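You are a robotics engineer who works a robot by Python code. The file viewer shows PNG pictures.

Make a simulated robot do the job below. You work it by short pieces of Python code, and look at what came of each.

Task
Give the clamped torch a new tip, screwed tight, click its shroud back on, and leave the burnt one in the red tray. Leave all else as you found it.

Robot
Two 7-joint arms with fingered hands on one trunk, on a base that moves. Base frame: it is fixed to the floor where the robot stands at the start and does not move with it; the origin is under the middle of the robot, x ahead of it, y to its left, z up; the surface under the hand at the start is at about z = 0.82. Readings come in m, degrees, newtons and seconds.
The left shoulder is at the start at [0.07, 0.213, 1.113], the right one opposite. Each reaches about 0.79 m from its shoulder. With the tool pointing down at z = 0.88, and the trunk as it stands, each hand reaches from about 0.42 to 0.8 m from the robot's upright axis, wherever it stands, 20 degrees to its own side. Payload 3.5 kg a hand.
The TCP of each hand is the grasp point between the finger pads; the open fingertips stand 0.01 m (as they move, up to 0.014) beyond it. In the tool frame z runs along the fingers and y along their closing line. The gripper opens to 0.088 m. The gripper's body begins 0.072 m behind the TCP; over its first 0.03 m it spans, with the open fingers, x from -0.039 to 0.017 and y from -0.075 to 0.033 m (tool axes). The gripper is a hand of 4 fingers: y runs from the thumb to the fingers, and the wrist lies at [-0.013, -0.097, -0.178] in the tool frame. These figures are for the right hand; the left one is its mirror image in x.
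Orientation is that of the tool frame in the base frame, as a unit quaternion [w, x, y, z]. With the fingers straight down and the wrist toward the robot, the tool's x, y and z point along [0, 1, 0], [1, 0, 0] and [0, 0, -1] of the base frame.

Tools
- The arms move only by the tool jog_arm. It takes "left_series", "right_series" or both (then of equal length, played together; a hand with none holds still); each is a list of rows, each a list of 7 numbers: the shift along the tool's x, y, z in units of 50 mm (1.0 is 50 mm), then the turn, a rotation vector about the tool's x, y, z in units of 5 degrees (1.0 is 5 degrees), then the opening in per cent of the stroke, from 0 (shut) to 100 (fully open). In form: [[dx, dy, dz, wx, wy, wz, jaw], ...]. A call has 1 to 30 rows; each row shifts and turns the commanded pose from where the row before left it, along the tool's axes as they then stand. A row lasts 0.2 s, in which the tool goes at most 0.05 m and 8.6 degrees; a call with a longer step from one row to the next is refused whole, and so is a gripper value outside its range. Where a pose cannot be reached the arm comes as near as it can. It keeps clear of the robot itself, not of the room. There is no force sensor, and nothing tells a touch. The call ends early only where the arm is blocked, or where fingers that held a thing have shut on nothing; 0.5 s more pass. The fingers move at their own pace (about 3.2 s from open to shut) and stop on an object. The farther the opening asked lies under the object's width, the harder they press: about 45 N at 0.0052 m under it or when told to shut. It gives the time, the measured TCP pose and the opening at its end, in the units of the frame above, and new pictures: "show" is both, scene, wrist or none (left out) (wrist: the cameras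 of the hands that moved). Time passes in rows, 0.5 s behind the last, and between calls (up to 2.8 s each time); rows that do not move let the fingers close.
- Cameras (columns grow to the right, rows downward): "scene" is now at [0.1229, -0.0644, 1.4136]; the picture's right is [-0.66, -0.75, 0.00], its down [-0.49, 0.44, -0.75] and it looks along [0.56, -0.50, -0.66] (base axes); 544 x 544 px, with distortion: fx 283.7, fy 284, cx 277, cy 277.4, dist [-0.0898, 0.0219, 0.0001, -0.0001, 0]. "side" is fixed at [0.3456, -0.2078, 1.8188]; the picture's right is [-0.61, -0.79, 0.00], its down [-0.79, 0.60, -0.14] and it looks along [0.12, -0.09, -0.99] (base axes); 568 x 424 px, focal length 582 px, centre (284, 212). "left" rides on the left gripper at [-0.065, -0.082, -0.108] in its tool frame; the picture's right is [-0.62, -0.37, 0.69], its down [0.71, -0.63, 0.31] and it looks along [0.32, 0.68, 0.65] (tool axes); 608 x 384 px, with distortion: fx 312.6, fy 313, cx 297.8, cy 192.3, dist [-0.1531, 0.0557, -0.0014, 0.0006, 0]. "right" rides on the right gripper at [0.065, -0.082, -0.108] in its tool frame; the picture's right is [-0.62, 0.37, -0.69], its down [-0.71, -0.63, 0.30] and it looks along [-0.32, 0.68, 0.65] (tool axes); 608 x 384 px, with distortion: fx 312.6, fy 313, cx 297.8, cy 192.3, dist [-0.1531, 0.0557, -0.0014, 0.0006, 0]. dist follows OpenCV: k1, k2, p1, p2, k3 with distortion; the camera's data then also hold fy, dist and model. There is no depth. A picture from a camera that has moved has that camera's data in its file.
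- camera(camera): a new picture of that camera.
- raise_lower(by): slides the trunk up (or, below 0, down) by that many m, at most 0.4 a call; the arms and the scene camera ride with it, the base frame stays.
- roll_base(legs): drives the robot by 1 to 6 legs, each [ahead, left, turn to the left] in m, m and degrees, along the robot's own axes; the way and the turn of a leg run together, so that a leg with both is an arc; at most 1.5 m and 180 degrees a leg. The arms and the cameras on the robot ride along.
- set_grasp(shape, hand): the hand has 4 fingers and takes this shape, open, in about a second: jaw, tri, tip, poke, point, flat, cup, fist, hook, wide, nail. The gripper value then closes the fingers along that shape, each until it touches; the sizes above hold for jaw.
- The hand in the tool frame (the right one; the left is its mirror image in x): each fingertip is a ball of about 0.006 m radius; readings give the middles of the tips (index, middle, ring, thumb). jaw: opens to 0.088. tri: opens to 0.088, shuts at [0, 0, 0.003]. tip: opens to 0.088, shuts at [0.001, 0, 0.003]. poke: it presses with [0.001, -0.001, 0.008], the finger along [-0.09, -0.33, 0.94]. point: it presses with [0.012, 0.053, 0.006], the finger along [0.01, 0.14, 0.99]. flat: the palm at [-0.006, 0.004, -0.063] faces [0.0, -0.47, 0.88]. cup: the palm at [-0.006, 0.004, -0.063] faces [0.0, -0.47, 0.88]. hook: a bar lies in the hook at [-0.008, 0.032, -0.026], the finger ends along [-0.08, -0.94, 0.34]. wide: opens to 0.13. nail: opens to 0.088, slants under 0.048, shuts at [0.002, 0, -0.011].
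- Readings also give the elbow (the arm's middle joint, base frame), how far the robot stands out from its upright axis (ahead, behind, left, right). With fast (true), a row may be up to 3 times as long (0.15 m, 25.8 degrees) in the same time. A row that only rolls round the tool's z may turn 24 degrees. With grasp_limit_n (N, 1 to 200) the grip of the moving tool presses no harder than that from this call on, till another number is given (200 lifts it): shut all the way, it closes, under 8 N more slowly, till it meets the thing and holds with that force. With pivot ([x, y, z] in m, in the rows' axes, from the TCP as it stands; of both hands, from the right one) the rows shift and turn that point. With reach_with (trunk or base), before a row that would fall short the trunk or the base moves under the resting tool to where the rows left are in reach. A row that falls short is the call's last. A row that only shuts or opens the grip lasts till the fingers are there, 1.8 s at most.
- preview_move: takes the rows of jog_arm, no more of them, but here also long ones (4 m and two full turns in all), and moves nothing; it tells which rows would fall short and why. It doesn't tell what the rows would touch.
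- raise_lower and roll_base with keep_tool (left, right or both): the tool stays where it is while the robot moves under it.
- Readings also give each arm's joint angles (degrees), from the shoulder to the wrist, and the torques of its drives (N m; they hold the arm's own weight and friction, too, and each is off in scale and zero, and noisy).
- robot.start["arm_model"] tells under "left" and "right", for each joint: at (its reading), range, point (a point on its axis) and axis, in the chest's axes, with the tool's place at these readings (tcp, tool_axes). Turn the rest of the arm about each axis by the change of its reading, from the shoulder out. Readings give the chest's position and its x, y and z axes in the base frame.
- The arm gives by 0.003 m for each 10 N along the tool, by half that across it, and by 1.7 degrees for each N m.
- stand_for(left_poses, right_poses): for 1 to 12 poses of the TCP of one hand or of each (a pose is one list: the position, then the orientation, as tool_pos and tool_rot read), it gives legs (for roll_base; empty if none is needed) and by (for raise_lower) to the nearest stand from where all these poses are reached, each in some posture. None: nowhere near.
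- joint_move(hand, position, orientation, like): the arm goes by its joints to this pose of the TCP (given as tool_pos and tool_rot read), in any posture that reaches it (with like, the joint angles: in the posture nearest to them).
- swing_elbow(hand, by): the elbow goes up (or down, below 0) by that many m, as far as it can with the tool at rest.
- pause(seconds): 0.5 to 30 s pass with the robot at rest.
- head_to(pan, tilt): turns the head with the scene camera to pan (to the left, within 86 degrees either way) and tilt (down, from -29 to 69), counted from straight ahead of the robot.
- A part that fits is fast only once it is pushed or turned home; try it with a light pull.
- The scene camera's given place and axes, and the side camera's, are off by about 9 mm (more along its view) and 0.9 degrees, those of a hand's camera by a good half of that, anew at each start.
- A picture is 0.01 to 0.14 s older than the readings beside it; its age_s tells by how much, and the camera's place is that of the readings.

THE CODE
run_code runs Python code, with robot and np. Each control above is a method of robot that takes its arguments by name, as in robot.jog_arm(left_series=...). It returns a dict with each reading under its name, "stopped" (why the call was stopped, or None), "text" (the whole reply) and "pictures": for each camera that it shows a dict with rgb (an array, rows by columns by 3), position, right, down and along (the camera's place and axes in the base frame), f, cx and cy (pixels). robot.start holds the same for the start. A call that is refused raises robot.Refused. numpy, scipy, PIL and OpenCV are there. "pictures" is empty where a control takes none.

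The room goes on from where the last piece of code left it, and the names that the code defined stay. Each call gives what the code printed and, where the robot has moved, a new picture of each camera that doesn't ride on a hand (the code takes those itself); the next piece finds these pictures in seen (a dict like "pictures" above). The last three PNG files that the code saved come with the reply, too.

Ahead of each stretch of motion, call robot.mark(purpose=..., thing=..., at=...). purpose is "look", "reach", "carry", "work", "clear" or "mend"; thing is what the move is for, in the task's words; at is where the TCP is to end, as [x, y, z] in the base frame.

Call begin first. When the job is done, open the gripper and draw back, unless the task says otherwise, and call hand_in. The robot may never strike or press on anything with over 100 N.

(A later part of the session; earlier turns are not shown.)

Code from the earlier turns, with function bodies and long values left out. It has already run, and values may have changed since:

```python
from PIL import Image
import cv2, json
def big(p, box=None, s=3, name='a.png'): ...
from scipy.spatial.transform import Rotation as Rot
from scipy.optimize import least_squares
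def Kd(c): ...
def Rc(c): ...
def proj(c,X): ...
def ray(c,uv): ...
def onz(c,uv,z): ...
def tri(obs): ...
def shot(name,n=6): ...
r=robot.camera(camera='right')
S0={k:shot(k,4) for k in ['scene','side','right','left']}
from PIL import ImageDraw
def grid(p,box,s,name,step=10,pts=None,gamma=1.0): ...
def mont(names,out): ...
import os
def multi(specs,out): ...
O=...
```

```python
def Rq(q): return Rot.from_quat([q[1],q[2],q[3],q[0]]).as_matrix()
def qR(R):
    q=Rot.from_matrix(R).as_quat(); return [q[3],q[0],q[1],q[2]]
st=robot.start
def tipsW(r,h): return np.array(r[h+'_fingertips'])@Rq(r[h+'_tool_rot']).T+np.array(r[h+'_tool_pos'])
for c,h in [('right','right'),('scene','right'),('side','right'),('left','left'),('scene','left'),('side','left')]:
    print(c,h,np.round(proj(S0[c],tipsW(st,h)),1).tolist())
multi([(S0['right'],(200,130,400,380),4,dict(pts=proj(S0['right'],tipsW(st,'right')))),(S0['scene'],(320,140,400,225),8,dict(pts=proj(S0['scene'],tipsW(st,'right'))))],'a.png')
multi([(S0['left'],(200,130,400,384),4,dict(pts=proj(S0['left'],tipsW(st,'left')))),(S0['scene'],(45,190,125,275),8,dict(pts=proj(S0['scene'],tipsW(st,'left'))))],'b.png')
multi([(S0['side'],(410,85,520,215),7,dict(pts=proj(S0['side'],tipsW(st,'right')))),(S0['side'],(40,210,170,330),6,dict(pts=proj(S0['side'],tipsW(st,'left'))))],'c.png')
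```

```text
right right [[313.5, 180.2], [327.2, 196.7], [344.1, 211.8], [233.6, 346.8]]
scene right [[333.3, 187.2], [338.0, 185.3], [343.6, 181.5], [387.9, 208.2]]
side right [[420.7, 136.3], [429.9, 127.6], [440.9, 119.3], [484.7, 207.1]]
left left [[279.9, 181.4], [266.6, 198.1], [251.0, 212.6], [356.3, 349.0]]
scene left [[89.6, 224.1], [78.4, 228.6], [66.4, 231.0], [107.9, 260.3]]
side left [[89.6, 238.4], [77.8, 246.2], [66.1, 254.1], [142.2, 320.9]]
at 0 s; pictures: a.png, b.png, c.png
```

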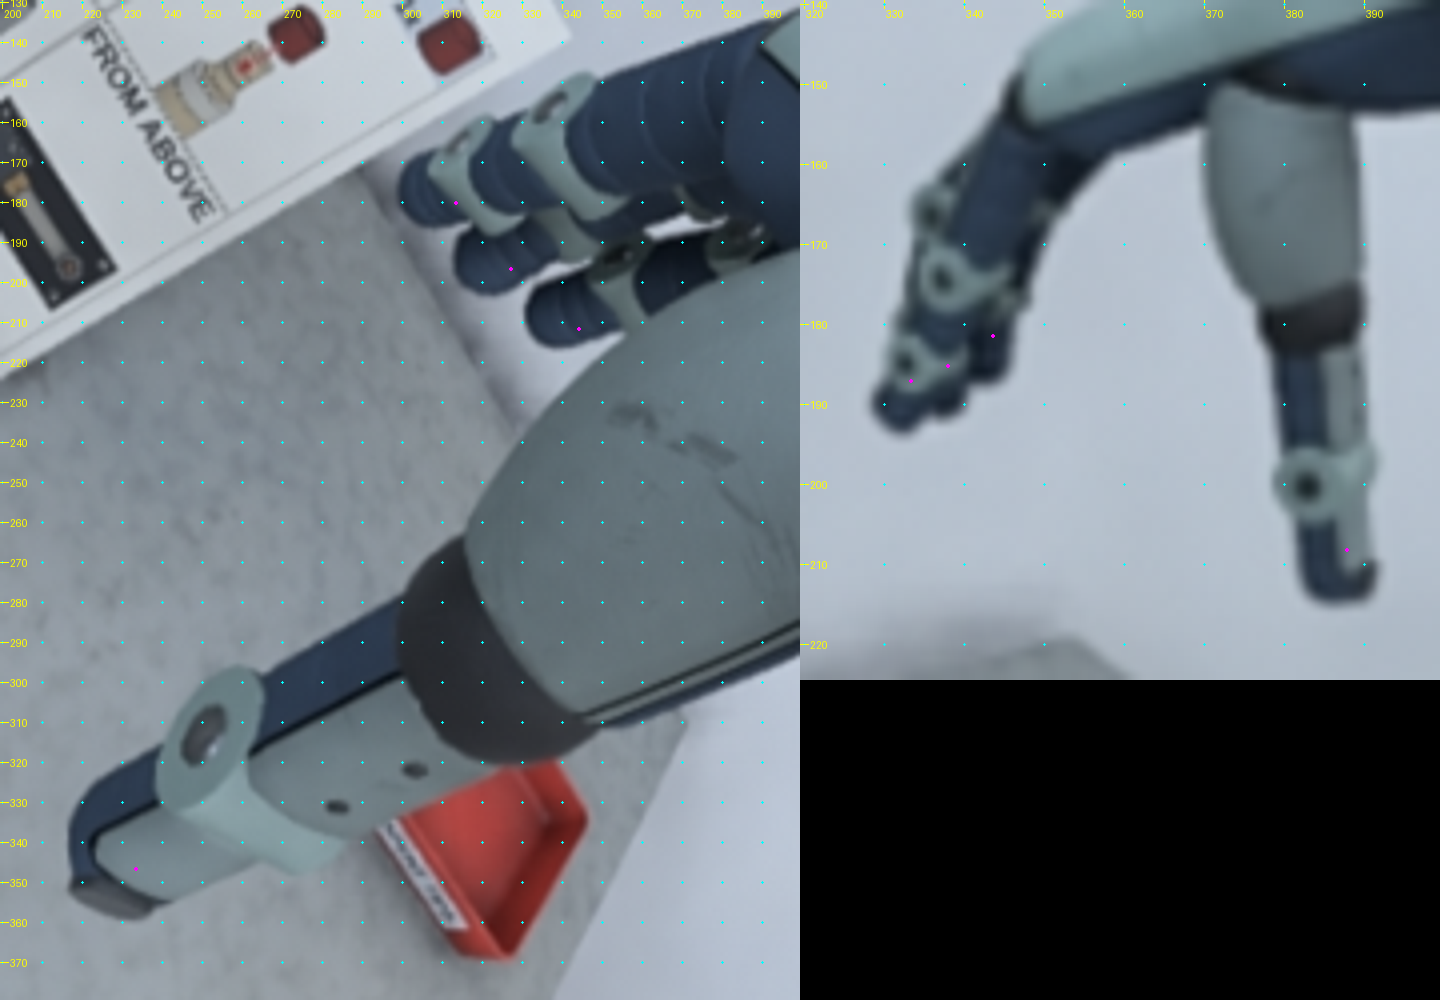

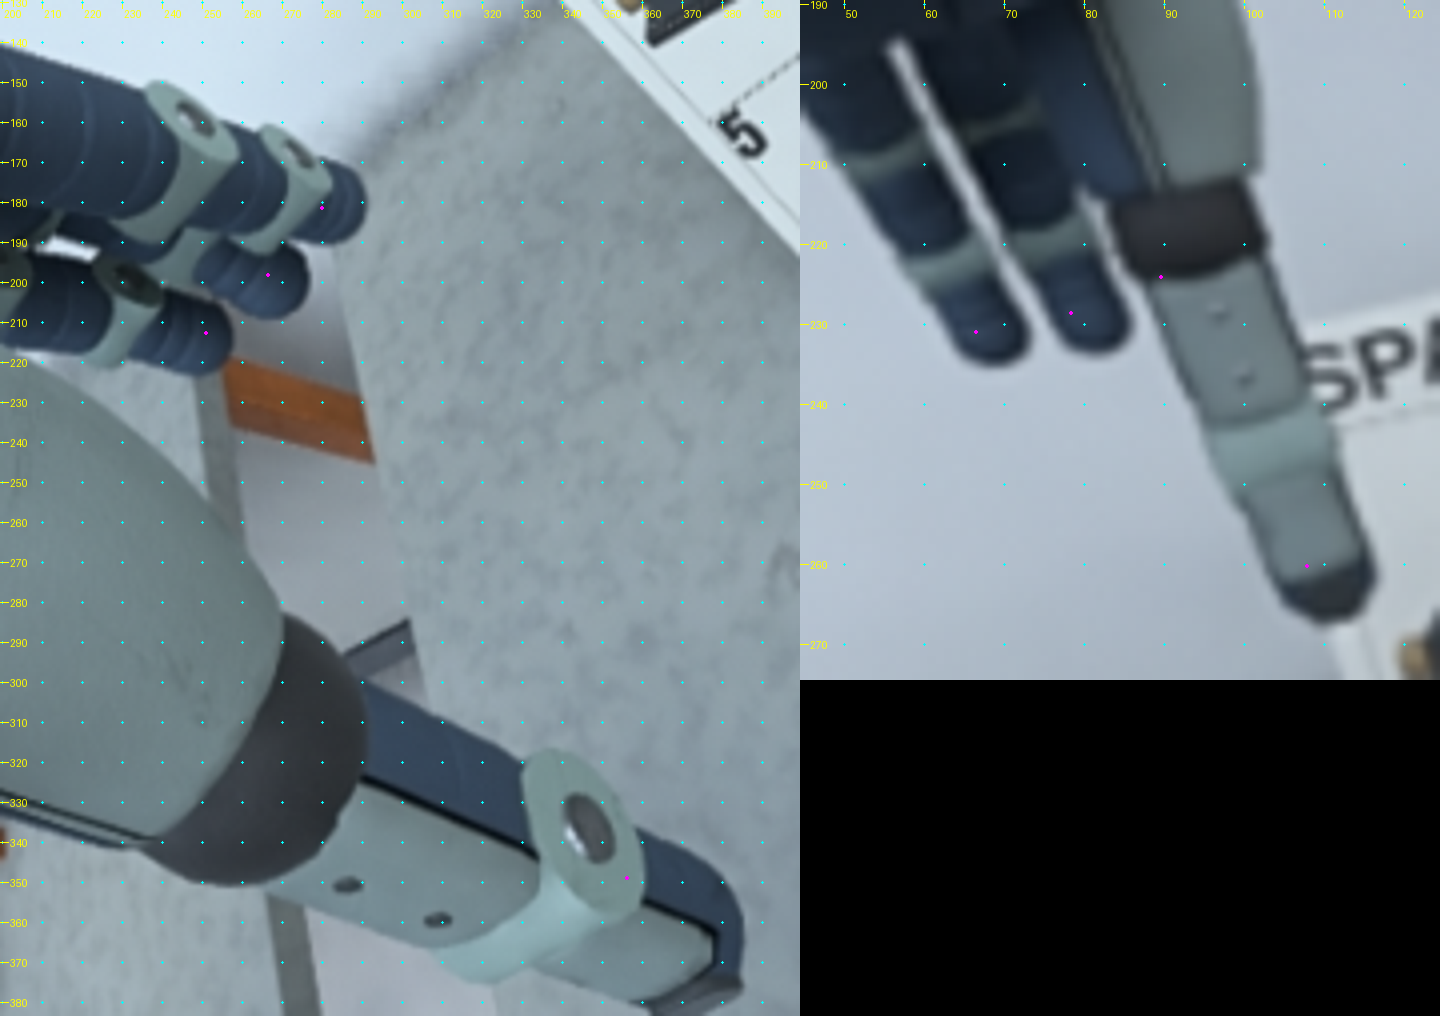

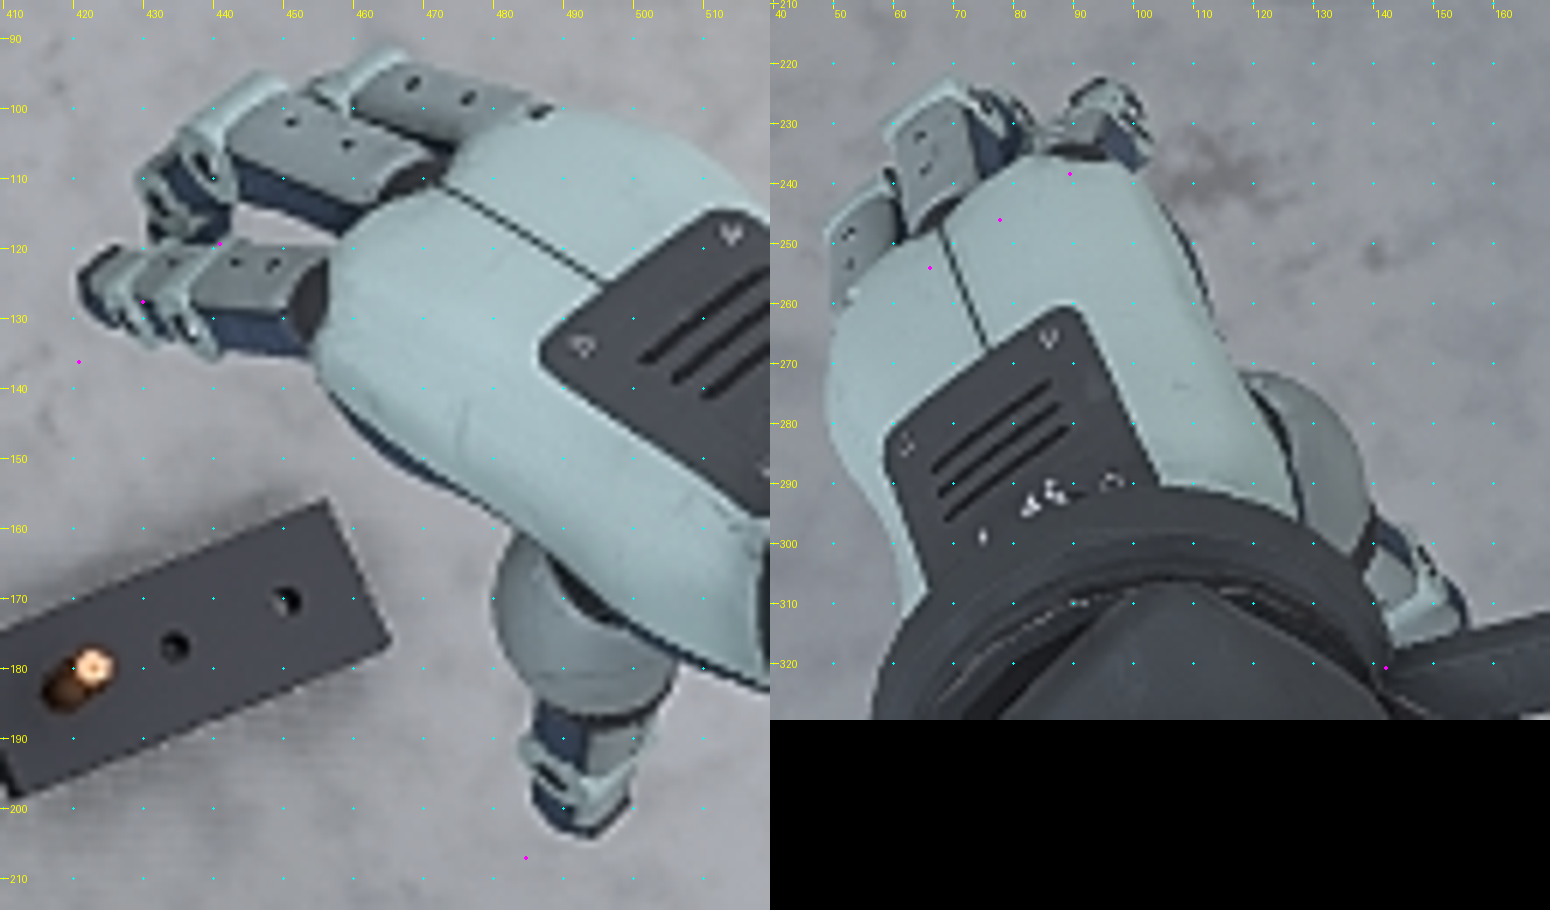

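```python
O.update({'cTL':{'side':(25,63.3),'left':(300.7,89.2)},'cBL':{'side':(121,199),'scene':(141.2,350.8),'right':(71.3,25.2),'left':(421.4,218)},
'cBR':{'side':(344.5,107.3),'scene':(289.5,298),'right':(197.2,225.6)},'cTR':{'scene':(265.5,194.3),'right':(342.7,138.6)}})
V={k:dict(S0[k],cam=k) for k in S0}
tR=tipsW(st,'right');tL=tipsW(st,'left')
KN=[('right',tR[0],(308.5,176.5),1.2),('right',tR[1],(322,193.8),1.2),('right',tR[2],(339.7,207.3),1.2),('right',tR[3],(232,341),3),
('left',tL[0],(281.5,180.5),1.2),('left',tL[1],(267,199.5),1.2),('left',tL[2],(248,213.5),1.2),('left',tL[3],(369,366),3),
('scene',tR[0],(332.2,190),1),('scene',tR[1],(337,188.5),1),('scene',tR[2],(342.6,184.3),1),('scene',tR[3],(386.3,210.8),1),
('scene',tL[1],(81,229),1),('scene',tL[2],(68.3,230.7),1),('scene',tL[3],(110.5,261),1.5),
('side',tR[0],(426,125.5),1.5),('side',tR[1],(436,116),2),('side',tR[3],(492,198),1.5),('side',tL[0],(97,229),3),('side',tL[3],(149,312),3)]
CAMS=['scene','side','right','left']
def corr(c,e):
    R=Rc(c); c2=dict(c)
    c2['position']=np.array(c['position'])+e[:3]@R
    R2=Rot.from_rotvec(e[3:]).as_matrix()@R
    c2['right'],c2['down'],c2['along']=R2
    return c2
def BA(O,V,KN,E0=None):
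    names=list(O)
    X0=np.array([tri([(V[c],np.array(uv)) for c,uv in O[k].items()])[0] for k in names])
    def res(p):
        E={c:p[6*i:6*i+6] for i,c in enumerate(CAMS)}; X=p[24:].reshape(-1,3)
        C={v:corr(V[v],E[V[v]['cam']]) for v in V}
        r=[]
        for c in CAMS:
            s=1 if c in('scene','side') else .55
            r+=list(E[c]/np.array([.006,.006,.009,.01,.01,.01])/s)
        for k,x in zip(names,X):
            for v,uv in O[k].items(): r+=list((proj(C[v],x)[0]-uv)/.5)
        for v,x,uv,s in KN: r+=list((proj(C[v],x)[0]-uv)/s)
        Z=dict(zip(names,X[:,2]))
        for a,b in [('A','B'),('A','C'),('A','D'),('E','F'),('h2','h3'),('cBL','cBR'),('cTL','cTR')]: r.append((Z[a]-Z[b])/.0005)
        return np.array(r)
    s=least_squares(res,np.r_[np.zeros(24),X0.ravel()],x_scale=.01)
    E={c:s.x[6*i:6*i+6] for i,c in enumerate(CAMS)}; X=dict(zip(names,s.x[24:].reshape(-1,3)))
    cov=np.linalg.inv(s.jac.T@s.jac); sd=np.sqrt(np.diag(cov))[24:].reshape(-1,3)
    print('rms',np.sqrt(np.mean(s.fun**2)),np.abs(s.fun).max())
    for c in E: print(c,np.round(E[c][:3]*1000,1),np.round(np.degrees(E[c][3:]),2))
    for k,d in zip(names,sd): print(k,np.round(X[k],4),np.round(d*1000,1))
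    return E,X
E,X=BA(O,V,KN)
```

```text
rms 0.46139185320123227 2.3143915820406518
scene [ 3.6 -0.6 -4.9] [-0.16  0.27  0.46]
side [-4.2  5.4  0.7] [0.45 0.17 0.05]
right [ 1.7  1.7 -2.1] [ 0.1  -0.29 -0.41]
left [-1.5  0.3 11.5] [-0.08 -0.14 -0.48]
mouth [ 0.4751 -0.3523  1.0441] [1.3 0.9 1.8]
A [ 0.4879 -0.1812  0.829 ] [1.8 1.1 3.5]
B [ 0.4389 -0.3619  0.829 ] [1.8 1.4 3.5]
C [ 0.5524 -0.1987  0.829 ] [2.2 1.2 3.5]
D [ 0.5025 -0.3795  0.829 ] [2.2 1.6 3.5]
E [ 0.4932 -0.2171  0.8872] [1.7 1.  3. ]
F [ 0.5301 -0.2271  0.8873] [1.9 1.  3. ]
tiptop [ 0.3531 -0.497   0.8595] [1.6 2.1 4.1]
h2 [ 0.345  -0.5265  0.8263] [1.6 2.3 4.3]
h3 [ 0.337  -0.5557  0.8263] [1.7 2.5 4.3]
cTL [ 0.7926 -0.1097  1.0811] [3.1 1.3 2.4]
cBL [ 0.6462 -0.0717  0.8171] [2.9 1.5 4.2]
cBR [ 0.5398 -0.4824  0.8171] [2.4 2.2 4.3]
cTR [ 0.6869 -0.5185  1.0811] [3.8 2.1 2.4]
at 0 s; pictures: none, as the robot has not moved
```

```python
C0={k:corr(S0[k],E[k]) for k in S0}
def circ(c,r,n=24,ax=(0,0,1)):
    ax=np.array(ax,float);ax/=np.linalg.norm(ax);u=np.cross(ax,[0,1,0.01]);u/=np.linalg.norm(u);v=np.cross(ax,u)
    t=np.linspace(0,2*np.pi,n,endpoint=False); return np.array(c)+r*(np.outer(np.cos(t),u)+np.outer(np.sin(t),v))
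m=X['mouth']
pts=np.vstack([circ(m,.0103),circ(m-[0,0,.07],.0135),circ(m-[0,0,.092],.012),[m-[0,0,d] for d in np.arange(0,.2,.01)]])
multi([(C0['side'],(290,130,340,200),8,dict(pts=proj(C0['side'],pts))),(C0['scene'],(250,255,290,335),10,dict(pts=proj(C0['scene'],pts))),(C0['right'],(115,120,195,200),9,dict(pts=proj(C0['right'],pts)))],'a.png')
for uv in [(336.5,242.5),(366,233.5),(385,248.5),(355,259.5)]: print(onz(C0['scene'],uv,.845))
print(tri([(C0['scene'],np.array((384.8,248.5))),(C0['right'],np.array((326.5,369.5)))]))
print(tri([(C0['scene'],np.array((355,259.5))),(C0['side'],np.array((476.5,26)))]))
# table edges
for uv in [(0,540),(200,452),(410,355),(354,219),(30,308)]: print('table',onz(C0['scene'],uv,.817))
for uv in [(150,362),(540,210)]: print('table',onz(C0['side'],uv,.817))
```

```text
[ 0.61355424 -0.78093273  0.845     ]
[ 0.5798397  -0.91391982  0.845     ]
[ 0.47752381 -0.88446764  0.845     ]
[ 0.50830035 -0.75065804  0.845     ]
(array([ 0.47433626, -0.87942303,  0.84875097]), [array([0.5, 0.1]), array([-0. , -0.8])])
(array([ 0.50924409, -0.75183026,  0.84383945]), [array([-0.1,  0. ]), array([0.1, 0. ])])
table [0.43925476 0.25204934 0.817     ]
table [ 0.34569196 -0.06843965  0.817     ]
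table [ 0.19449649 -0.57462142  0.817     ]
table [ 0.70412857 -1.01177432  0.817     ]
table [1.01499842 0.13920091 0.817     ]
table [0.39071397 0.04920908 0.817     ]
table [ 0.18897273 -0.63737765  0.817     ]
at 0 s; pictures: a.png
```

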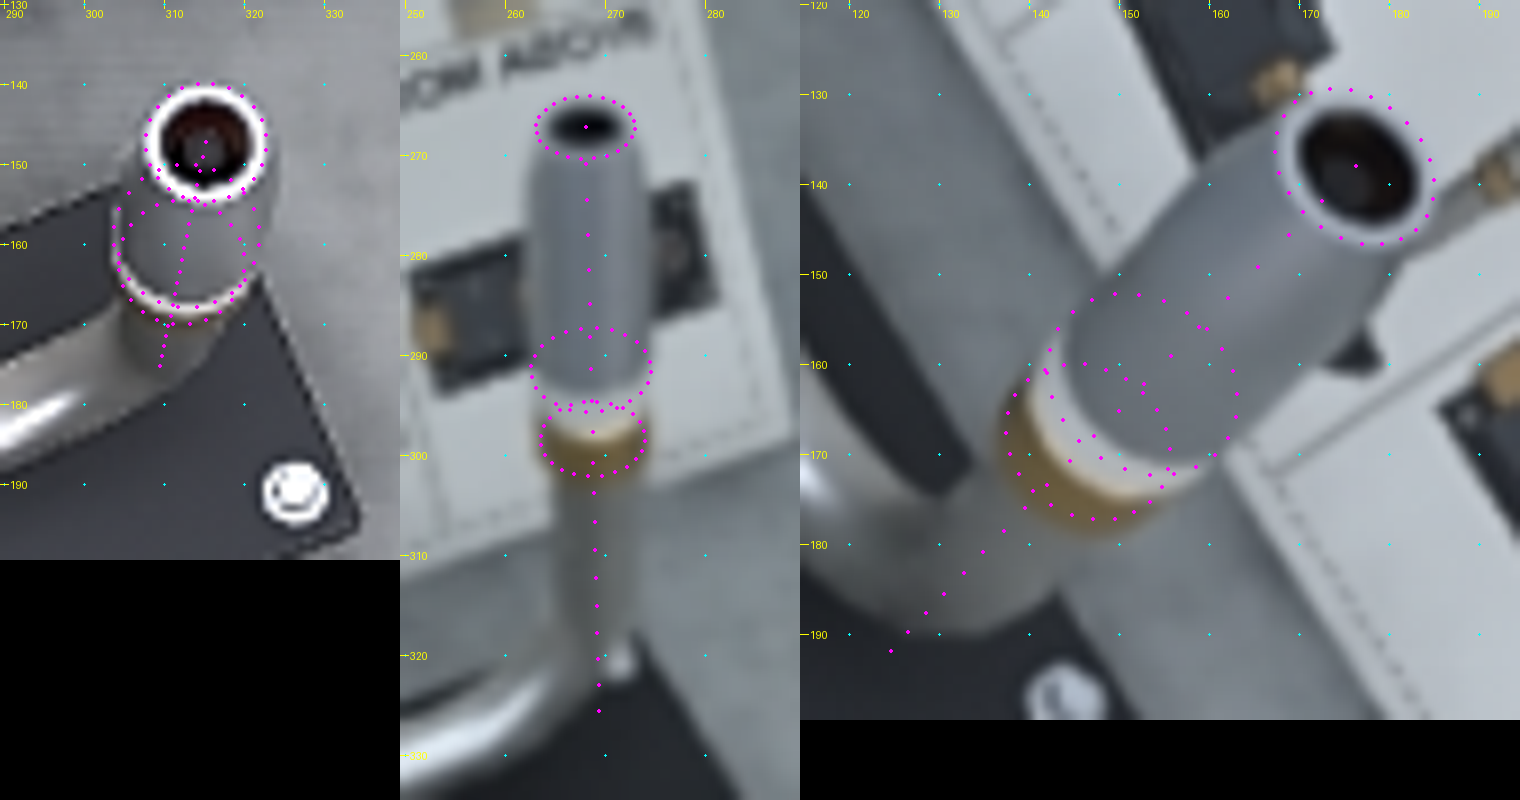

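```python
RD=np.array([[0,1,0],[1,0,0],[0,0,-1.]])
def Rz(a): return Rot.from_euler('z',a,degrees=True).as_matrix()
def down(yaw): return Rz(yaw)@RD
def row(p0,R0,p1,R1,jaw):
    return list(R0.T@(np.array(p1)-p0)/.05)+list(np.degrees(Rot.from_matrix(R0.T@R1).as_rotvec())/5)+[jaw]
def rows_from(p,R,poses,jaw=100):
    out=[]
    for q in poses:
        out.append([float(v) for v in row(p,R,q[0],q[1],q[2] if len(q)>2 else jaw)]); p,R=np.array(q[0]),q[1]
    return out
def cur(r,h): return np.array(r[h+'_tool_pos']),Rq(r[h+'_tool_rot'])
T=np.array([.4751,-.3523,1.03]); TRAY=np.array([.545,-.832,.84]); HOL=np.array([.353,-.497,.845])
pose=lambda p,y:[float(v) for v in list(p)+qR(down(y))]
import time
t=time.time()
r=robot.stand_for(left_poses=[pose(T,-50),pose(T+[0,0,.08],-50)],right_poses=[pose(T,-60),pose(T,0),pose(T,60),pose(TRAY,-40),pose(HOL,0)])
print(r, time.time()-t)
p,R=cur(st,'left')
r=robot.preview_move(left_series=rows_from(p,R,[(T+[0,0,.08],down(-55)),(T-[0,0,.02],down(-55))])); print(r)
p,R=cur(st,'right')
for sg in (1,-1):
    r=robot.preview_move(right_series=rows_from(p,R,[(T,down(sg*a)) for a in range(0,200,10)])); print(r['text'],time.time()-t)
```

```text
{'stopped': None, 'text': 'legs: [[0.0, -0.375, 0.0], [0.0, 0.0, 15.0]]\nby: 0.1', 'legs': [[0.0, -0.375, 0.0], [0.0, 0.0, 15.0]], 'by': 0.1, 'pictures': {}} 0.5100035667419434
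{'stopped': None, 'text': "left hand would fall short: row 1, 2 (row 1: the arm would meet the robot's body; short by 0.286 m and 53.0 degrees; no clear posture reaches the last pose from here; it does with the base 0.0 m ahead and -0.1 to the left and the trunk moved by 0.15; it does with the tool turned by [-30.0, 5.0, 0.0] degrees about the base axes; with reach_with the robot looks for a place from which the rows are in reach)\nleft fingertips at the last pose, as now bent (base frame): [[0.498, -0.394, 1.01], [0.51, -0.387, 1.009], [0.521, -0.379, 1.012], [0.445, -0.31, 1.011]]", 'left hand would fall short': "row 1, 2 (row 1: the arm would meet the robot's body; short by 0.286 m and 53.0 degrees; no clear posture reaches the last pose from here; it does with the base 0.0 m ahead and -0.1 to the left and the trunk moved by 0.15; it does with the tool turned by [-30.0, 5.0, 0.0] degrees about the base axes; with reach_with the robot looks for a place from which the rows are in reach)", 'left fingertips at the last pose, as now bent (base frame)': [[0.498, -0.394, 1.01], [0.51, -0.387, 1.009], [0.521, -0.379, 1.012], [0.445, -0.31, 1.011]], 'pictures': {}}
every row is in reach
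right fingertips at the last pose, as now bent (base frame): [[0.427, -0.365, 1.029], [0.423, -0.352, 1.028], [0.421, -0.338, 1.031], [0.523, -0.343, 1.03]] 1.8376357555389404
right hand would fall short: row 4, 5, 6, 7, 8, 9, 10, 11, 12, 13, 14, 15, 16, 17, 18, 19, 20 (row 4: the arm would meet the robot's body; short by 0.0 m and 10.0 degrees; another posture of the arm reaches the last pose; with reach_with the robot looks for a place from which the rows are in reach)
right fingertips at the last pose, as now bent (base frame): [[0.425, -0.348, 1.029], [0.426, -0.334, 1.028], [0.429, -0.321, 1.03], [0.523, -0.36, 1.03]] 4.547879457473755
at 0 s; pictures: scene, side
```

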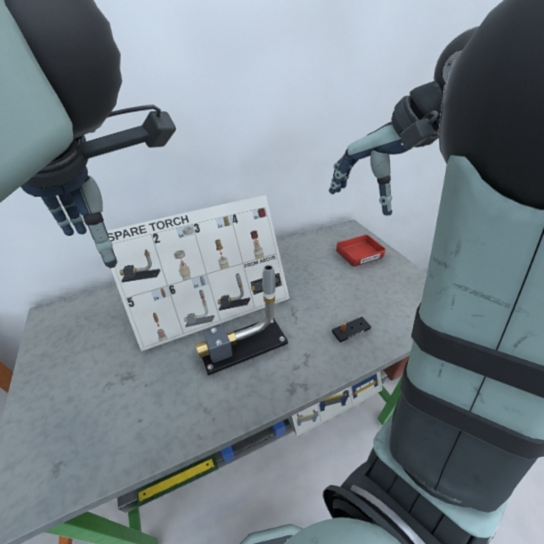

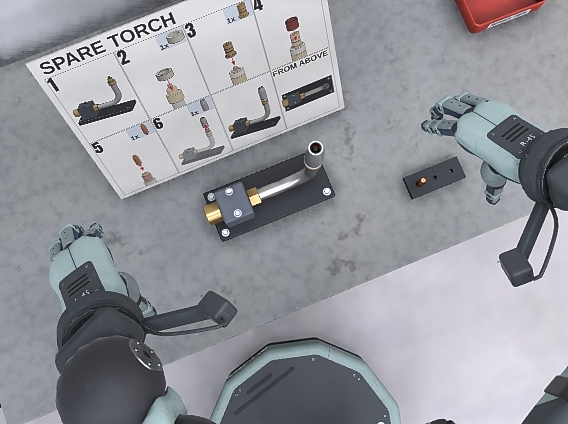

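```python
import re
def emu(stand,p,yaw):
    bx,by,h,dz=stand
    return (Rz(-h)@(np.array(p)-[bx,by,dz]),down(yaw-h))
def short(r,h):
    s=r.get(h+' hand would fall short')
    return 'ok' if s is None else s[:s.find('short by')+35]
pL,RL=cur(st,'left');pR,RR=cur(st,'right')
def testR(stand,seq):
    parkL=(np.array([.42,.35,1.1]),down(-20))
    ps=[(pR,RR)]+[emu(stand,*s) for s in seq]
    r=robot.preview_move(right_series=rows_from(pR,RR,ps),left_series=rows_from(pL,RL,[parkL]*len(ps)))
    return short(r,'right')
def testL(stand,seq):
    ps=[emu(stand,*s) for s in seq]
    return short(robot.preview_move(left_series=rows_from(pL,RL,ps)),'left')
for stand in [(-.06,-.3,-16,.1),(-.06,-.3,-16,.15),(-.06,-.3,0,.12),(-.04,-.25,-16,.1),(-.08,-.38,0,.12)]:
    h=stand[2]
    print(stand)
    print(' L',testL(stand,[(T+[0,0,.1],h-40),(T-[0,0,.02],h-40)]))
    print(' R+',testR(stand,[(T,h+a) for a in range(40,260,10)]))
    print(' R-',testR(stand,[(T,h+a) for a in range(40,-80,-10)]))
    print(' tray',testR(stand,[(T,h+40),(T+[0,0,.05],h+40),(TRAY+[0,0,.1],-20),(TRAY,-20),(TRAY+[0,0,.1],-20),(HOL+[0,0,.06],h+50),(HOL,h+50)]))
```

```text
(-0.06, -0.3, -16, 0.1)
 L ok
 R+ row 2, 3, 4, 5, 6, 7, 8, 9, 13, 14, 15, 16, 17, 18, 19, 20, 21, 22, 23 (row 2: the arm would meet the robot's body; short by 0.502 m and 32.0 degrees; 
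 R- row 2, 3, 4, 5, 6, 7, 8, 9, 10, 11, 12, 13 (row 2: the arm would meet the robot's body; short by 0.502 m and 32.0 degrees; 
 tray row 2, 3, 4, 5 (row 2: the arm would meet the robot's body; short by 0.502 m and 32.0 degrees; 
(-0.06, -0.3, -16, 0.15)
 L ok
 R+ row 2, 3, 4, 5, 6, 7, 8, 9, 12, 13, 14, 15, 16, 17, 18, 19, 20, 21, 22, 23 (row 2: the arm would meet the robot's body; short by 0.526 m and 33.0 degrees; 
 R- row 2, 3, 4, 5, 6, 7, 8, 9, 10, 11, 12, 13 (row 2: the arm would meet the robot's body; short by 0.526 m and 33.0 degrees; 
 tray row 2, 3, 4, 5, 6 (row 2: the arm would meet the robot's body; short by 0.526 m and 33.0 degrees; 
(-0.06, -0.3, 0, 0.12)
 L ok
 R+ ok
 R- row 13 (row 13: the arm would meet the robot's body; short by 0.0 m and 4.0 degrees; the
 tray ok
(-0.04, -0.25, -16, 0.1)
 L ok
 R+ row 2, 3, 4, 5, 6, 7, 15, 16, 17, 18, 19, 20, 21, 22, 23 (row 2: the arm would meet the robot's body; short by 0.448 m and 31.0 degrees; 
 R- row 2, 3, 4, 5, 6, 7, 8, 9, 10, 11, 12, 13 (row 2: the arm would meet the robot's body; short by 0.448 m and 31.0 degrees; 
 tray row 2, 3, 4, 5, 6 (row 2: the arm would meet the robot's body; short by 0.448 m and 31.0 degrees; 
(-0.08, -0.38, 0, 0.12)
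 L ok
 R+ row 2, 13, 14, 15, 16, 17, 18, 19, 20, 21, 22, 23 (row 2: the arm would meet the robot's body; short by 0.44 m and 30.0 degrees; n
 R- row 2, 10, 11, 12, 13 (row 2: the arm would meet the robot's body; short by 0.44 m and 30.0 degrees; t
 tray row 2 (row 2: the arm would meet the robot's body; short by 0.44 m and 30.0 degrees; a
at 0 s; pictures: scene, side
```

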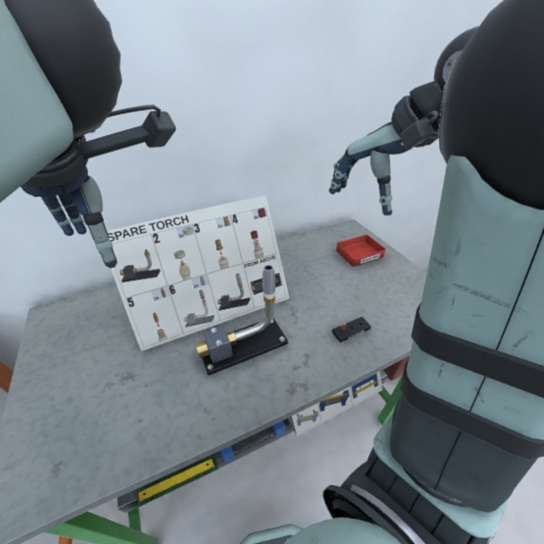

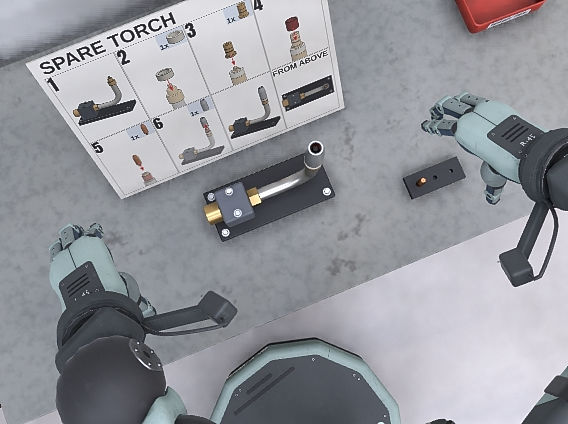

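```python
AM=st['arm_model']
def fk(h,q):
    m=AM[h]; R=np.eye(3); t=np.zeros(3); pts=[];axs=[]
    for i in range(7):
        a=np.array(m['axis'][i]);a=a/np.linalg.norm(a);p=np.array(m['point'][i])
        pts.append(R@p+t);axs.append(R@a)
        Ri=Rot.from_rotvec(a*np.radians(q[i]-m['at'][i])).as_matrix()
        t=R@(p-Ri@p)+t; R=R@Ri
    return R@np.array(m['tcp'])+t, R@np.array(m['tool_axes']).T, np.array(pts), np.array(axs)
def jac(h,q):
    p,R,pts,axs=fk(h,q); return np.vstack([np.cross(axs,p-pts).T,axs.T]),p,R
def ik(h,p,R,q0,n=60):
    q=np.array(q0,float); rg=np.array(AM[h]['range']); mid=rg.mean(1); half=(rg[:,1]-rg[:,0])/2
    for i in range(n):
        J,pc,Rc_=jac(h,q); e=np.r_[p-pc,Rot.from_matrix(R@Rc_.T).as_rotvec()*.2]; J=J.copy();J[3:]*=.2
        Ji=J.T@np.linalg.inv(J@J.T+1e-4*np.eye(6))
        dq=Ji@e
        if i<n-10: dq+=(np.eye(7)-Ji@J)@(-.1*((q-mid)/half)**5)
        q=np.clip(q+np.degrees(np.clip(dq,-.2,.2)),rg[:,0],rg[:,1])
    return q,np.linalg.norm(e)
for stand in [(-.06,-.3,0,.0),(-.06,-.3,0,.12),(-.06,-.3,-16,.12)]:
    print(stand); q=st['right_joint angles']
    for y in range(-60,241,30):
        p,R=emu(stand,T,y); q,e=ik('right',p-[0,0,1.1126],R,q); print(y,np.round(q),round(e,4),np.round(fk('right',q)[2][3],2))
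    for nm,pp,y in [('tray',TRAY,-30),('hol',HOL,0),('hol',HOL,60),('hol',HOL,120)]:
        p,R=emu(stand,pp,y); q,e=ik('right',p-[0,0,1.1126],R,st['right_joint angles'],150); print(nm,y,np.round(q),round(e,4))
for uv in [(385,420),(385,392),(398,385),(135,530)]: print([np.round(onz(C0['scene'],uv,z),2) for z in (0,.3,.6)])
```

```text
(-0.06, -0.3, 0, 0.0)
-60 [140. -23.  32.  71.  69. -46.  41.] 0.0076 [ 0.26 -0.08  0.19]
-30 [142.  -6.  47.  90.  63. -20.  25.] 0.0 [ 0.26 -0.16  0.22]
0 [139.  11.  54. 100.  55.  -7.  -3.] 0.0 [ 0.27 -0.24  0.21]
30 [134.  24.  59. 100.  45.  -9. -38.] 0.0 [ 0.28 -0.31  0.18]
60 [129.  27.  58.  92.  35. -28. -69.] 0.0 [ 0.29 -0.33  0.16]
90 [127.  21.  51.  77.  25. -54. -93.] 0.0 [ 0.3  -0.3   0.16]
120 [ 123.   10.   38.   59.    0.  -81. -101.] 0.0 [ 0.33 -0.24  0.14]
150 [ 112.   -1.   37.   34.  -14. -108. -112.] 0.0 [ 0.35 -0.19  0.09]
180 [ 104.  -16.   18.    9.   -0. -115. -156.] 0.0415 [ 0.35 -0.12  0.04]
210 [ 105.  -20.    5.    9.   -8. -115. -172.] 0.0733 [ 0.34 -0.11  0.04]
240 [ 114.  -20.    7.   27.  -40. -115. -172.] 0.0443 [ 0.33 -0.11  0.09]
tray -30 [107.  19. -38.  58. -24.  -8.  23.] 0.0
hol 0 [135.  22.  17. 138.  26.  37.  -3.] 0.0
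hol 60 [134.  14. -17. 123. -39.  -3. -77.] 0.0
hol 120 [ 125.   11.  -11.   98.  -43.  -47. -109.] 0.0
(-0.06, -0.3, 0, 0.12)
-60 [124. -22.  35.  75.  68. -29.  52.] 0.0 [ 0.3  -0.08  0.13]
-30 [127.  -7.  45.  93.  62.  -4.  34.] 0.0 [ 0.31 -0.15  0.16]
0 [126.   9.  49. 103.  49.  10.   2.] 0.0 [ 0.32 -0.23  0.16]
30 [124.  21.  47. 104.  31.   5. -37.] 0.0 [ 0.31 -0.3   0.14]
60 [121.  24.  44.  96.  17. -15. -69.] 0.0 [ 0.32 -0.31  0.13]
90 [118.  19.  38.  81.   6. -42. -90.] 0.0 [ 0.33 -0.29  0.12]
120 [ 113.    8.   30.   62.  -12.  -69. -100.] 0.0 [ 0.35 -0.24  0.09]
150 [ 102.   -1.   28.   38.  -24.  -96. -111.] 0.0 [ 0.36 -0.19  0.04]
180 [  95.  -13.   18.   17.  -11. -115. -149.] 0.0 [ 0.35 -0.14  0.  ]
210 [  97.  -19.    4.   19.  -18. -115. -171.] 0.0029 [ 0.35 -0.11  0.01]
240 [ 101.  -22.   -3.   26.  -52. -111. -167.] 0.0 [ 0.34 -0.1   0.02]
tray -30 [ 86.  26. -22.  40. -16.  -8.  21.] 0.0
hol 0 [109.  20.  15. 124.  13.  50. -13.] 0.0
hol 60 [110.  20.  -8. 110. -38.   6. -83.] 0.0
hol 120 [ 104.   10.  -10.   85.  -44.  -38. -112.] 0.0
(-0.06, -0.3, -16, 0.12)
-60 [112. -23.  46.  44.  83. -22.  29.] 0.1356 [ 0.32 -0.08  0.08]
-30 [117. -22.  58.  69.  69.  -3.  16.] 0.0 [ 0.31 -0.08  0.11]
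0 [115.  -6.  64.  84.  54.   8. -14.] 0.0 [ 0.34 -0.15  0.11]
30 [113.   3.  62.  85.  36.  -1. -48.] 0.0 [ 0.35 -0.2   0.1 ]
60 [111.   4.  58.  75.  24. -24. -75.] 0.0 [ 0.35 -0.21  0.09]
90 [108.  -5.  48.  56.  11. -55. -94.] 0.0 [ 0.35 -0.17  0.08]
120 [  92.  -22.   36.   11.    0.  -94. -109.] 0.0022 [ 0.34 -0.09 -0.01]
150 [  84.  -23.   18.    7.   -4. -112. -128.] 0.0407 [ 0.33 -0.09 -0.05]
180 [  84.  -23.   10.    7.   -4. -112. -128.] 0.1323 [ 0.33 -0.09 -0.06]
210 [  84.  -23.  -13.    7.   -7. -112. -170.] 0.2103 [ 0.34 -0.1  -0.06]
240 [  98.  -23.  -20.   19.   -8. -108. -172.] 0.221 [ 0.34 -0.11  0.01]
tray -30 [ 68.  12.   1.   4.  -2. -34.   7.] 0.0485
hol 0 [101.  16.  38. 112.  26.  41. -24.] 0.0
hol 60 [106.  11.  13.  98. -21.  -4. -82.] 0.0
hol 120 [  97.   -2.    3.   66.  -39.  -51. -106.] 0.0
[array([ 0.18, -0.83,  0.  ]), array([ 0.17, -0.67,  0.3 ]), array([ 0.16, -0.51,  0.6 ])]
[array([ 0.27, -0.96,  0.  ]), array([ 0.24, -0.77,  0.3 ]), array([ 0.2 , -0.58,  0.6 ])]
[array([ 0.24, -1.05,  0.  ]), array([ 0.22, -0.84,  0.3 ]), array([ 0.19, -0.63,  0.6 ])]
[array([0.57, 0.27, 0.  ]), array([0.47, 0.2 , 0.3 ]), array([0.38, 0.13, 0.6 ])]
at 0 s; pictures: none, as the robot has not moved
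```

```python
robot.mark(purpose="reach",thing="shroud of the clamped torch",at=[0.402,-0.383,1.236])
r=robot.roll_base(legs=[[-0.06,-0.30,0]]); print(r['text'])
if not r['stopped']:
    r=robot.raise_lower(by=0.12,keep_tool='both'); print(r['text'])
last=r
S1={k:shot(k,4) for k in CAMS}; R1=r
big(S1['left'],None,2,'a.png');big(S1['right'],None,2,'b.png')
```

```text
t: 2.8
left_tool_pos: [0.4013, -0.3814, 1.2373]
left_tool_rot: [-0.001, 0.708, 0.706, 0.0]
left_opening: 0.0876
left_shape: jaw
left_fingertips: [[-0.005, 0.0494, 0.0017], [0.0091, 0.0505, 0.0029], [0.0224, 0.0504, 0.0006], [0.0001, -0.0496, 0.0004]]
left_joint angles: [163.1, -17.7, 54.1, 61.2, 63.8, -52.2, -10.0]
left_joint torques: [8.24, 8.72, 0.45, -4.82, -0.22, 0.58, 0.04]
left_elbow: [0.1028, -0.1963, 1.3711]
right_tool_pos: [0.281, -0.7282, 1.2245]
right_tool_rot: [-0.002, 0.708, 0.706, 0.0]
right_opening: 0.0879
right_shape: jaw
right_fingertips: [[0.0055, 0.0484, 0.0016], [-0.0087, 0.0499, 0.0028], [-0.0225, 0.0496, -0.0002], [0.0008, -0.0504, 0.0015]]
right_joint angles: [169.8, -4.1, -79.2, 96.0, -77.6, -41.7, -2.4]
right_joint torques: [4.24, -5.52, -1.04, -4.61, -0.12, 0.49, 0.04]
right_elbow: [0.0684, -0.5163, 1.4035]
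trunk travel left (down, up): [-0.676, 0.164]
robot x, y, heading: [-0.0638, -0.2942, 0.0]
stands out: [0.525, 0.265, 0.277, 0.481]
chest position: [-0.0577, -0.2986, 1.1127]
chest axes: [[1.0, -0.0031, -0.0018], [0.0031, 1.0, 0.0019], [0.0018, -0.0019, 1.0]]
head pan, tilt: [-41.5, 41.2]
t: 5.2
left_tool_pos: [0.4006, -0.3819, 1.2372]
left_tool_rot: [-0.001, 0.708, 0.706, 0.0]
left_opening: 0.0876
left_shape: jaw
left_fingertips: [[-0.005, 0.0494, 0.0017], [0.0091, 0.0505, 0.0029], [0.0224, 0.0504, 0.0006], [0.0001, -0.0496, 0.0004]]
left_joint angles: [153.6, -9.6, 64.3, 87.4, 60.7, -27.5, 8.1]
left_joint torques: [9.71, 7.23, 1.77, -5.03, -0.01, 0.43, -0.01]
left_elbow: [0.1486, -0.1614, 1.4841]
right_tool_pos: [0.2804, -0.7286, 1.2228]
right_tool_rot: [-0.002, 0.709, 0.706, 0.0]
right_opening: 0.0879
right_shape: jaw
right_fingertips: [[0.0055, 0.0484, 0.0016], [-0.0087, 0.0499, 0.0028], [-0.0225, 0.0496, -0.0002], [0.0008, -0.0504, 0.0015]]
right_joint angles: [158.1, -5.2, -83.4, 119.4, -70.8, -25.0, -26.7]
right_joint torques: [5.72, -4.75, -2.26, -4.69, -0.46, 0.29, 0.04]
right_elbow: [0.1224, -0.5119, 1.5072]
trunk travel left (down, up): [-0.796, 0.044]
robot x, y, heading: [-0.0637, -0.2942, 0.0]
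stands out: [0.525, 0.265, 0.272, 0.491]
chest position: [-0.0571, -0.2983, 1.2321]
chest axes: [[1.0, -0.0029, -0.0021], [0.003, 1.0, 0.0015], [0.0021, -0.0015, 1.0]]
head pan, tilt: [-41.5, 41.2]
at 5 s; pictures: scene, side, a.png, b.png
```

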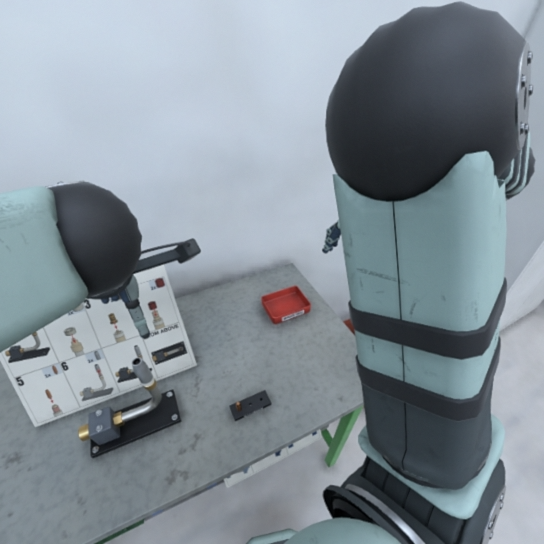

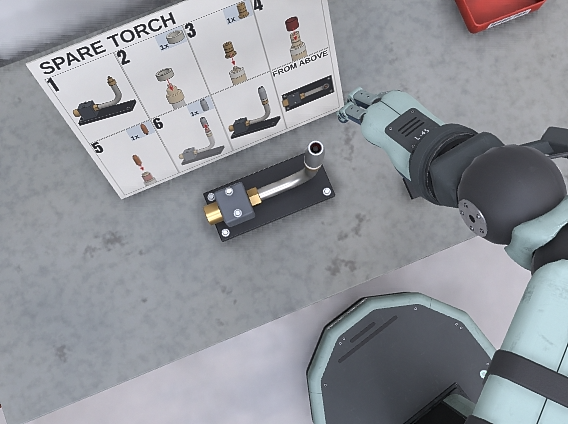

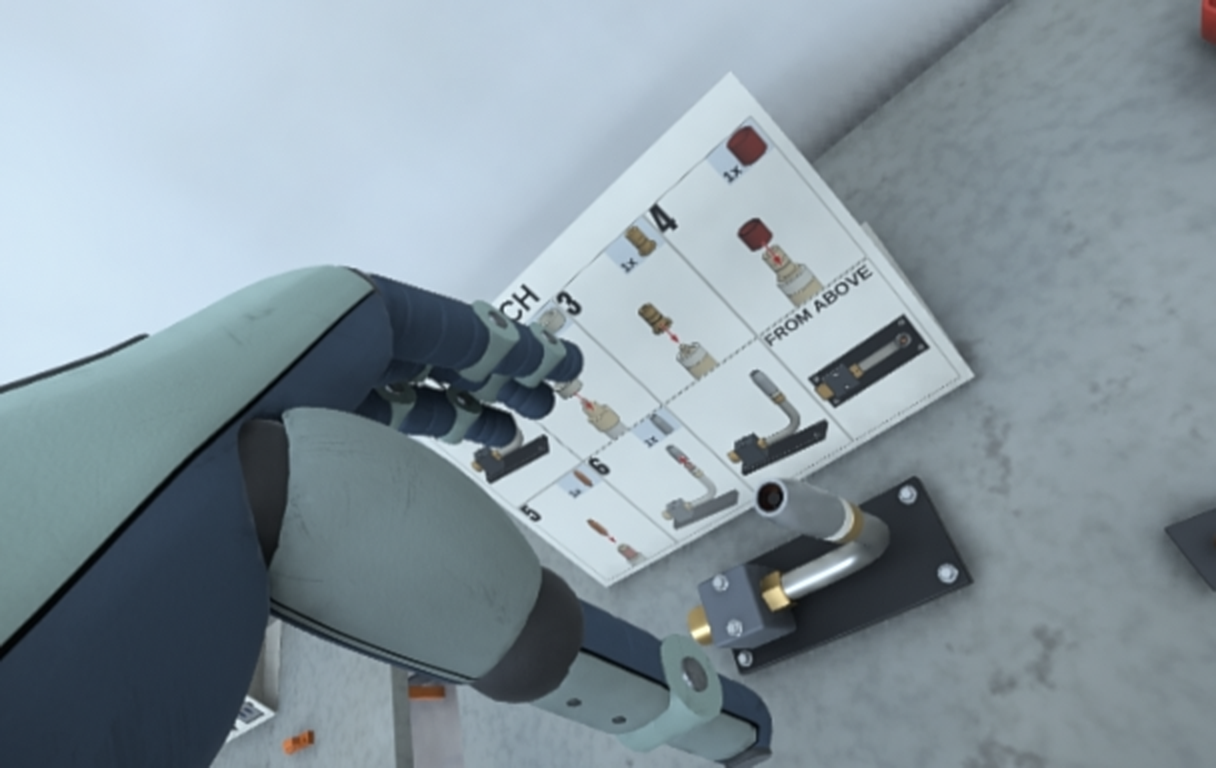

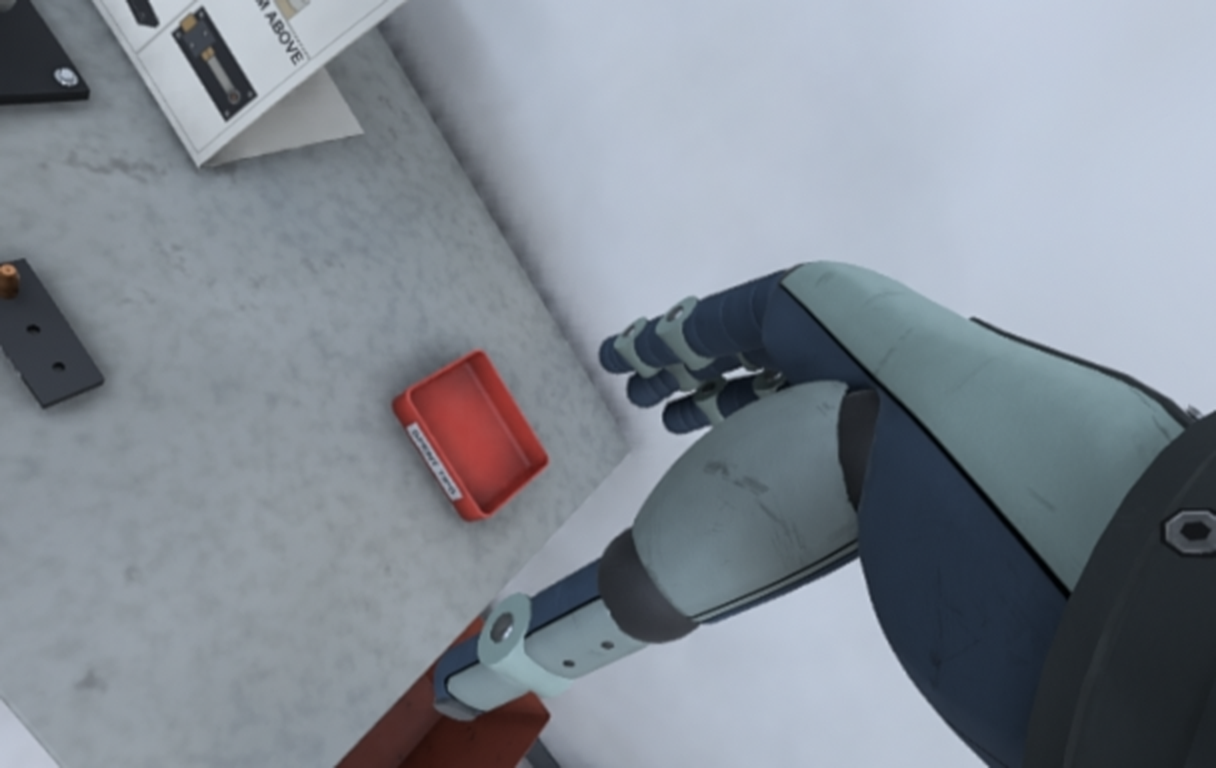

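```python
C1={k:corr(S1[k],E[k]) for k in S1}
allX=np.array(list(X.values()))
pp=lambda c:dict(pts=proj(c,allX))
grid(C1['left'],(340,180,500,345),7,'a.png',**pp(C1['left']))
multi([(C1['scene'],(75,350,205,465),8,pp(C1['scene'])),(C1['scene'],(225,385,275,425),8,pp(C1['scene']))],'b.png')
multi([(C1['right'],(0,20,110,100),7,pp(C1['right'])),(C1['right'],(0,120,60,210),7,pp(C1['right'])),(C1['left'],(350,20,380,50),7,pp(C1['left']))],'c.png')
for c in ['left','scene','right']:
    print(c,{k:np.round(proj(C1[c],X[k])[0],1).tolist() for k in X})
```

```text
left {'mouth': [385.9, 246.1], 'A': [373.2, 327.0], 'B': [474.6, 284.1], 'C': [361.8, 291.1], 'D': [455.0, 245.0], 'E': [368.1, 311.6], 'F': [360.9, 289.0], 'tiptop': [616.2, 266.2], 'h2': [649.7, 259.1], 'h3': [692.9, 248.4], 'cTL': [193.0, 203.4], 'cBL': [303.8, 291.7], 'cBR': [489.0, 185.3], 'cTR': [365.9, 32.2]}
scene {'mouth': [136.6, 360.5], 'A': [96.1, 448.0], 'B': [175.1, 415.7], 'C': [95.3, 421.5], 'D': [170.0, 392.9], 'E': [100.0, 426.6], 'F': [99.4, 411.3], 'tiptop': [238.2, 402.1], 'h2': [250.7, 402.9], 'h3': [261.5, 398.1], 'cTL': [-21.2, 315.7], 'cBL': [36.2, 425.8], 'cBR': [197.8, 364.0], 'cTR': [163.6, 263.1]}
right {'mouth': [-24.6, -147.0], 'A': [-210.2, -155.5], 'B': [-24.0, 39.3], 'C': [-70.6, -97.5], 'D': [33.4, 38.6], 'E': [-166.5, -164.3], 'F': [-82.0, -125.3], 'tiptop': [4.3, 135.3], 'h2': [17.3, 165.4], 'h3': [30.0, 184.3], 'cTL': [-11.4, -509.5], 'cBL': [-124.2, -217.1], 'cBR': [99.9, 84.5], 'cTR': [239.9, -26.9]}
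at 5 s; pictures: a.png, b.png, c.png
```

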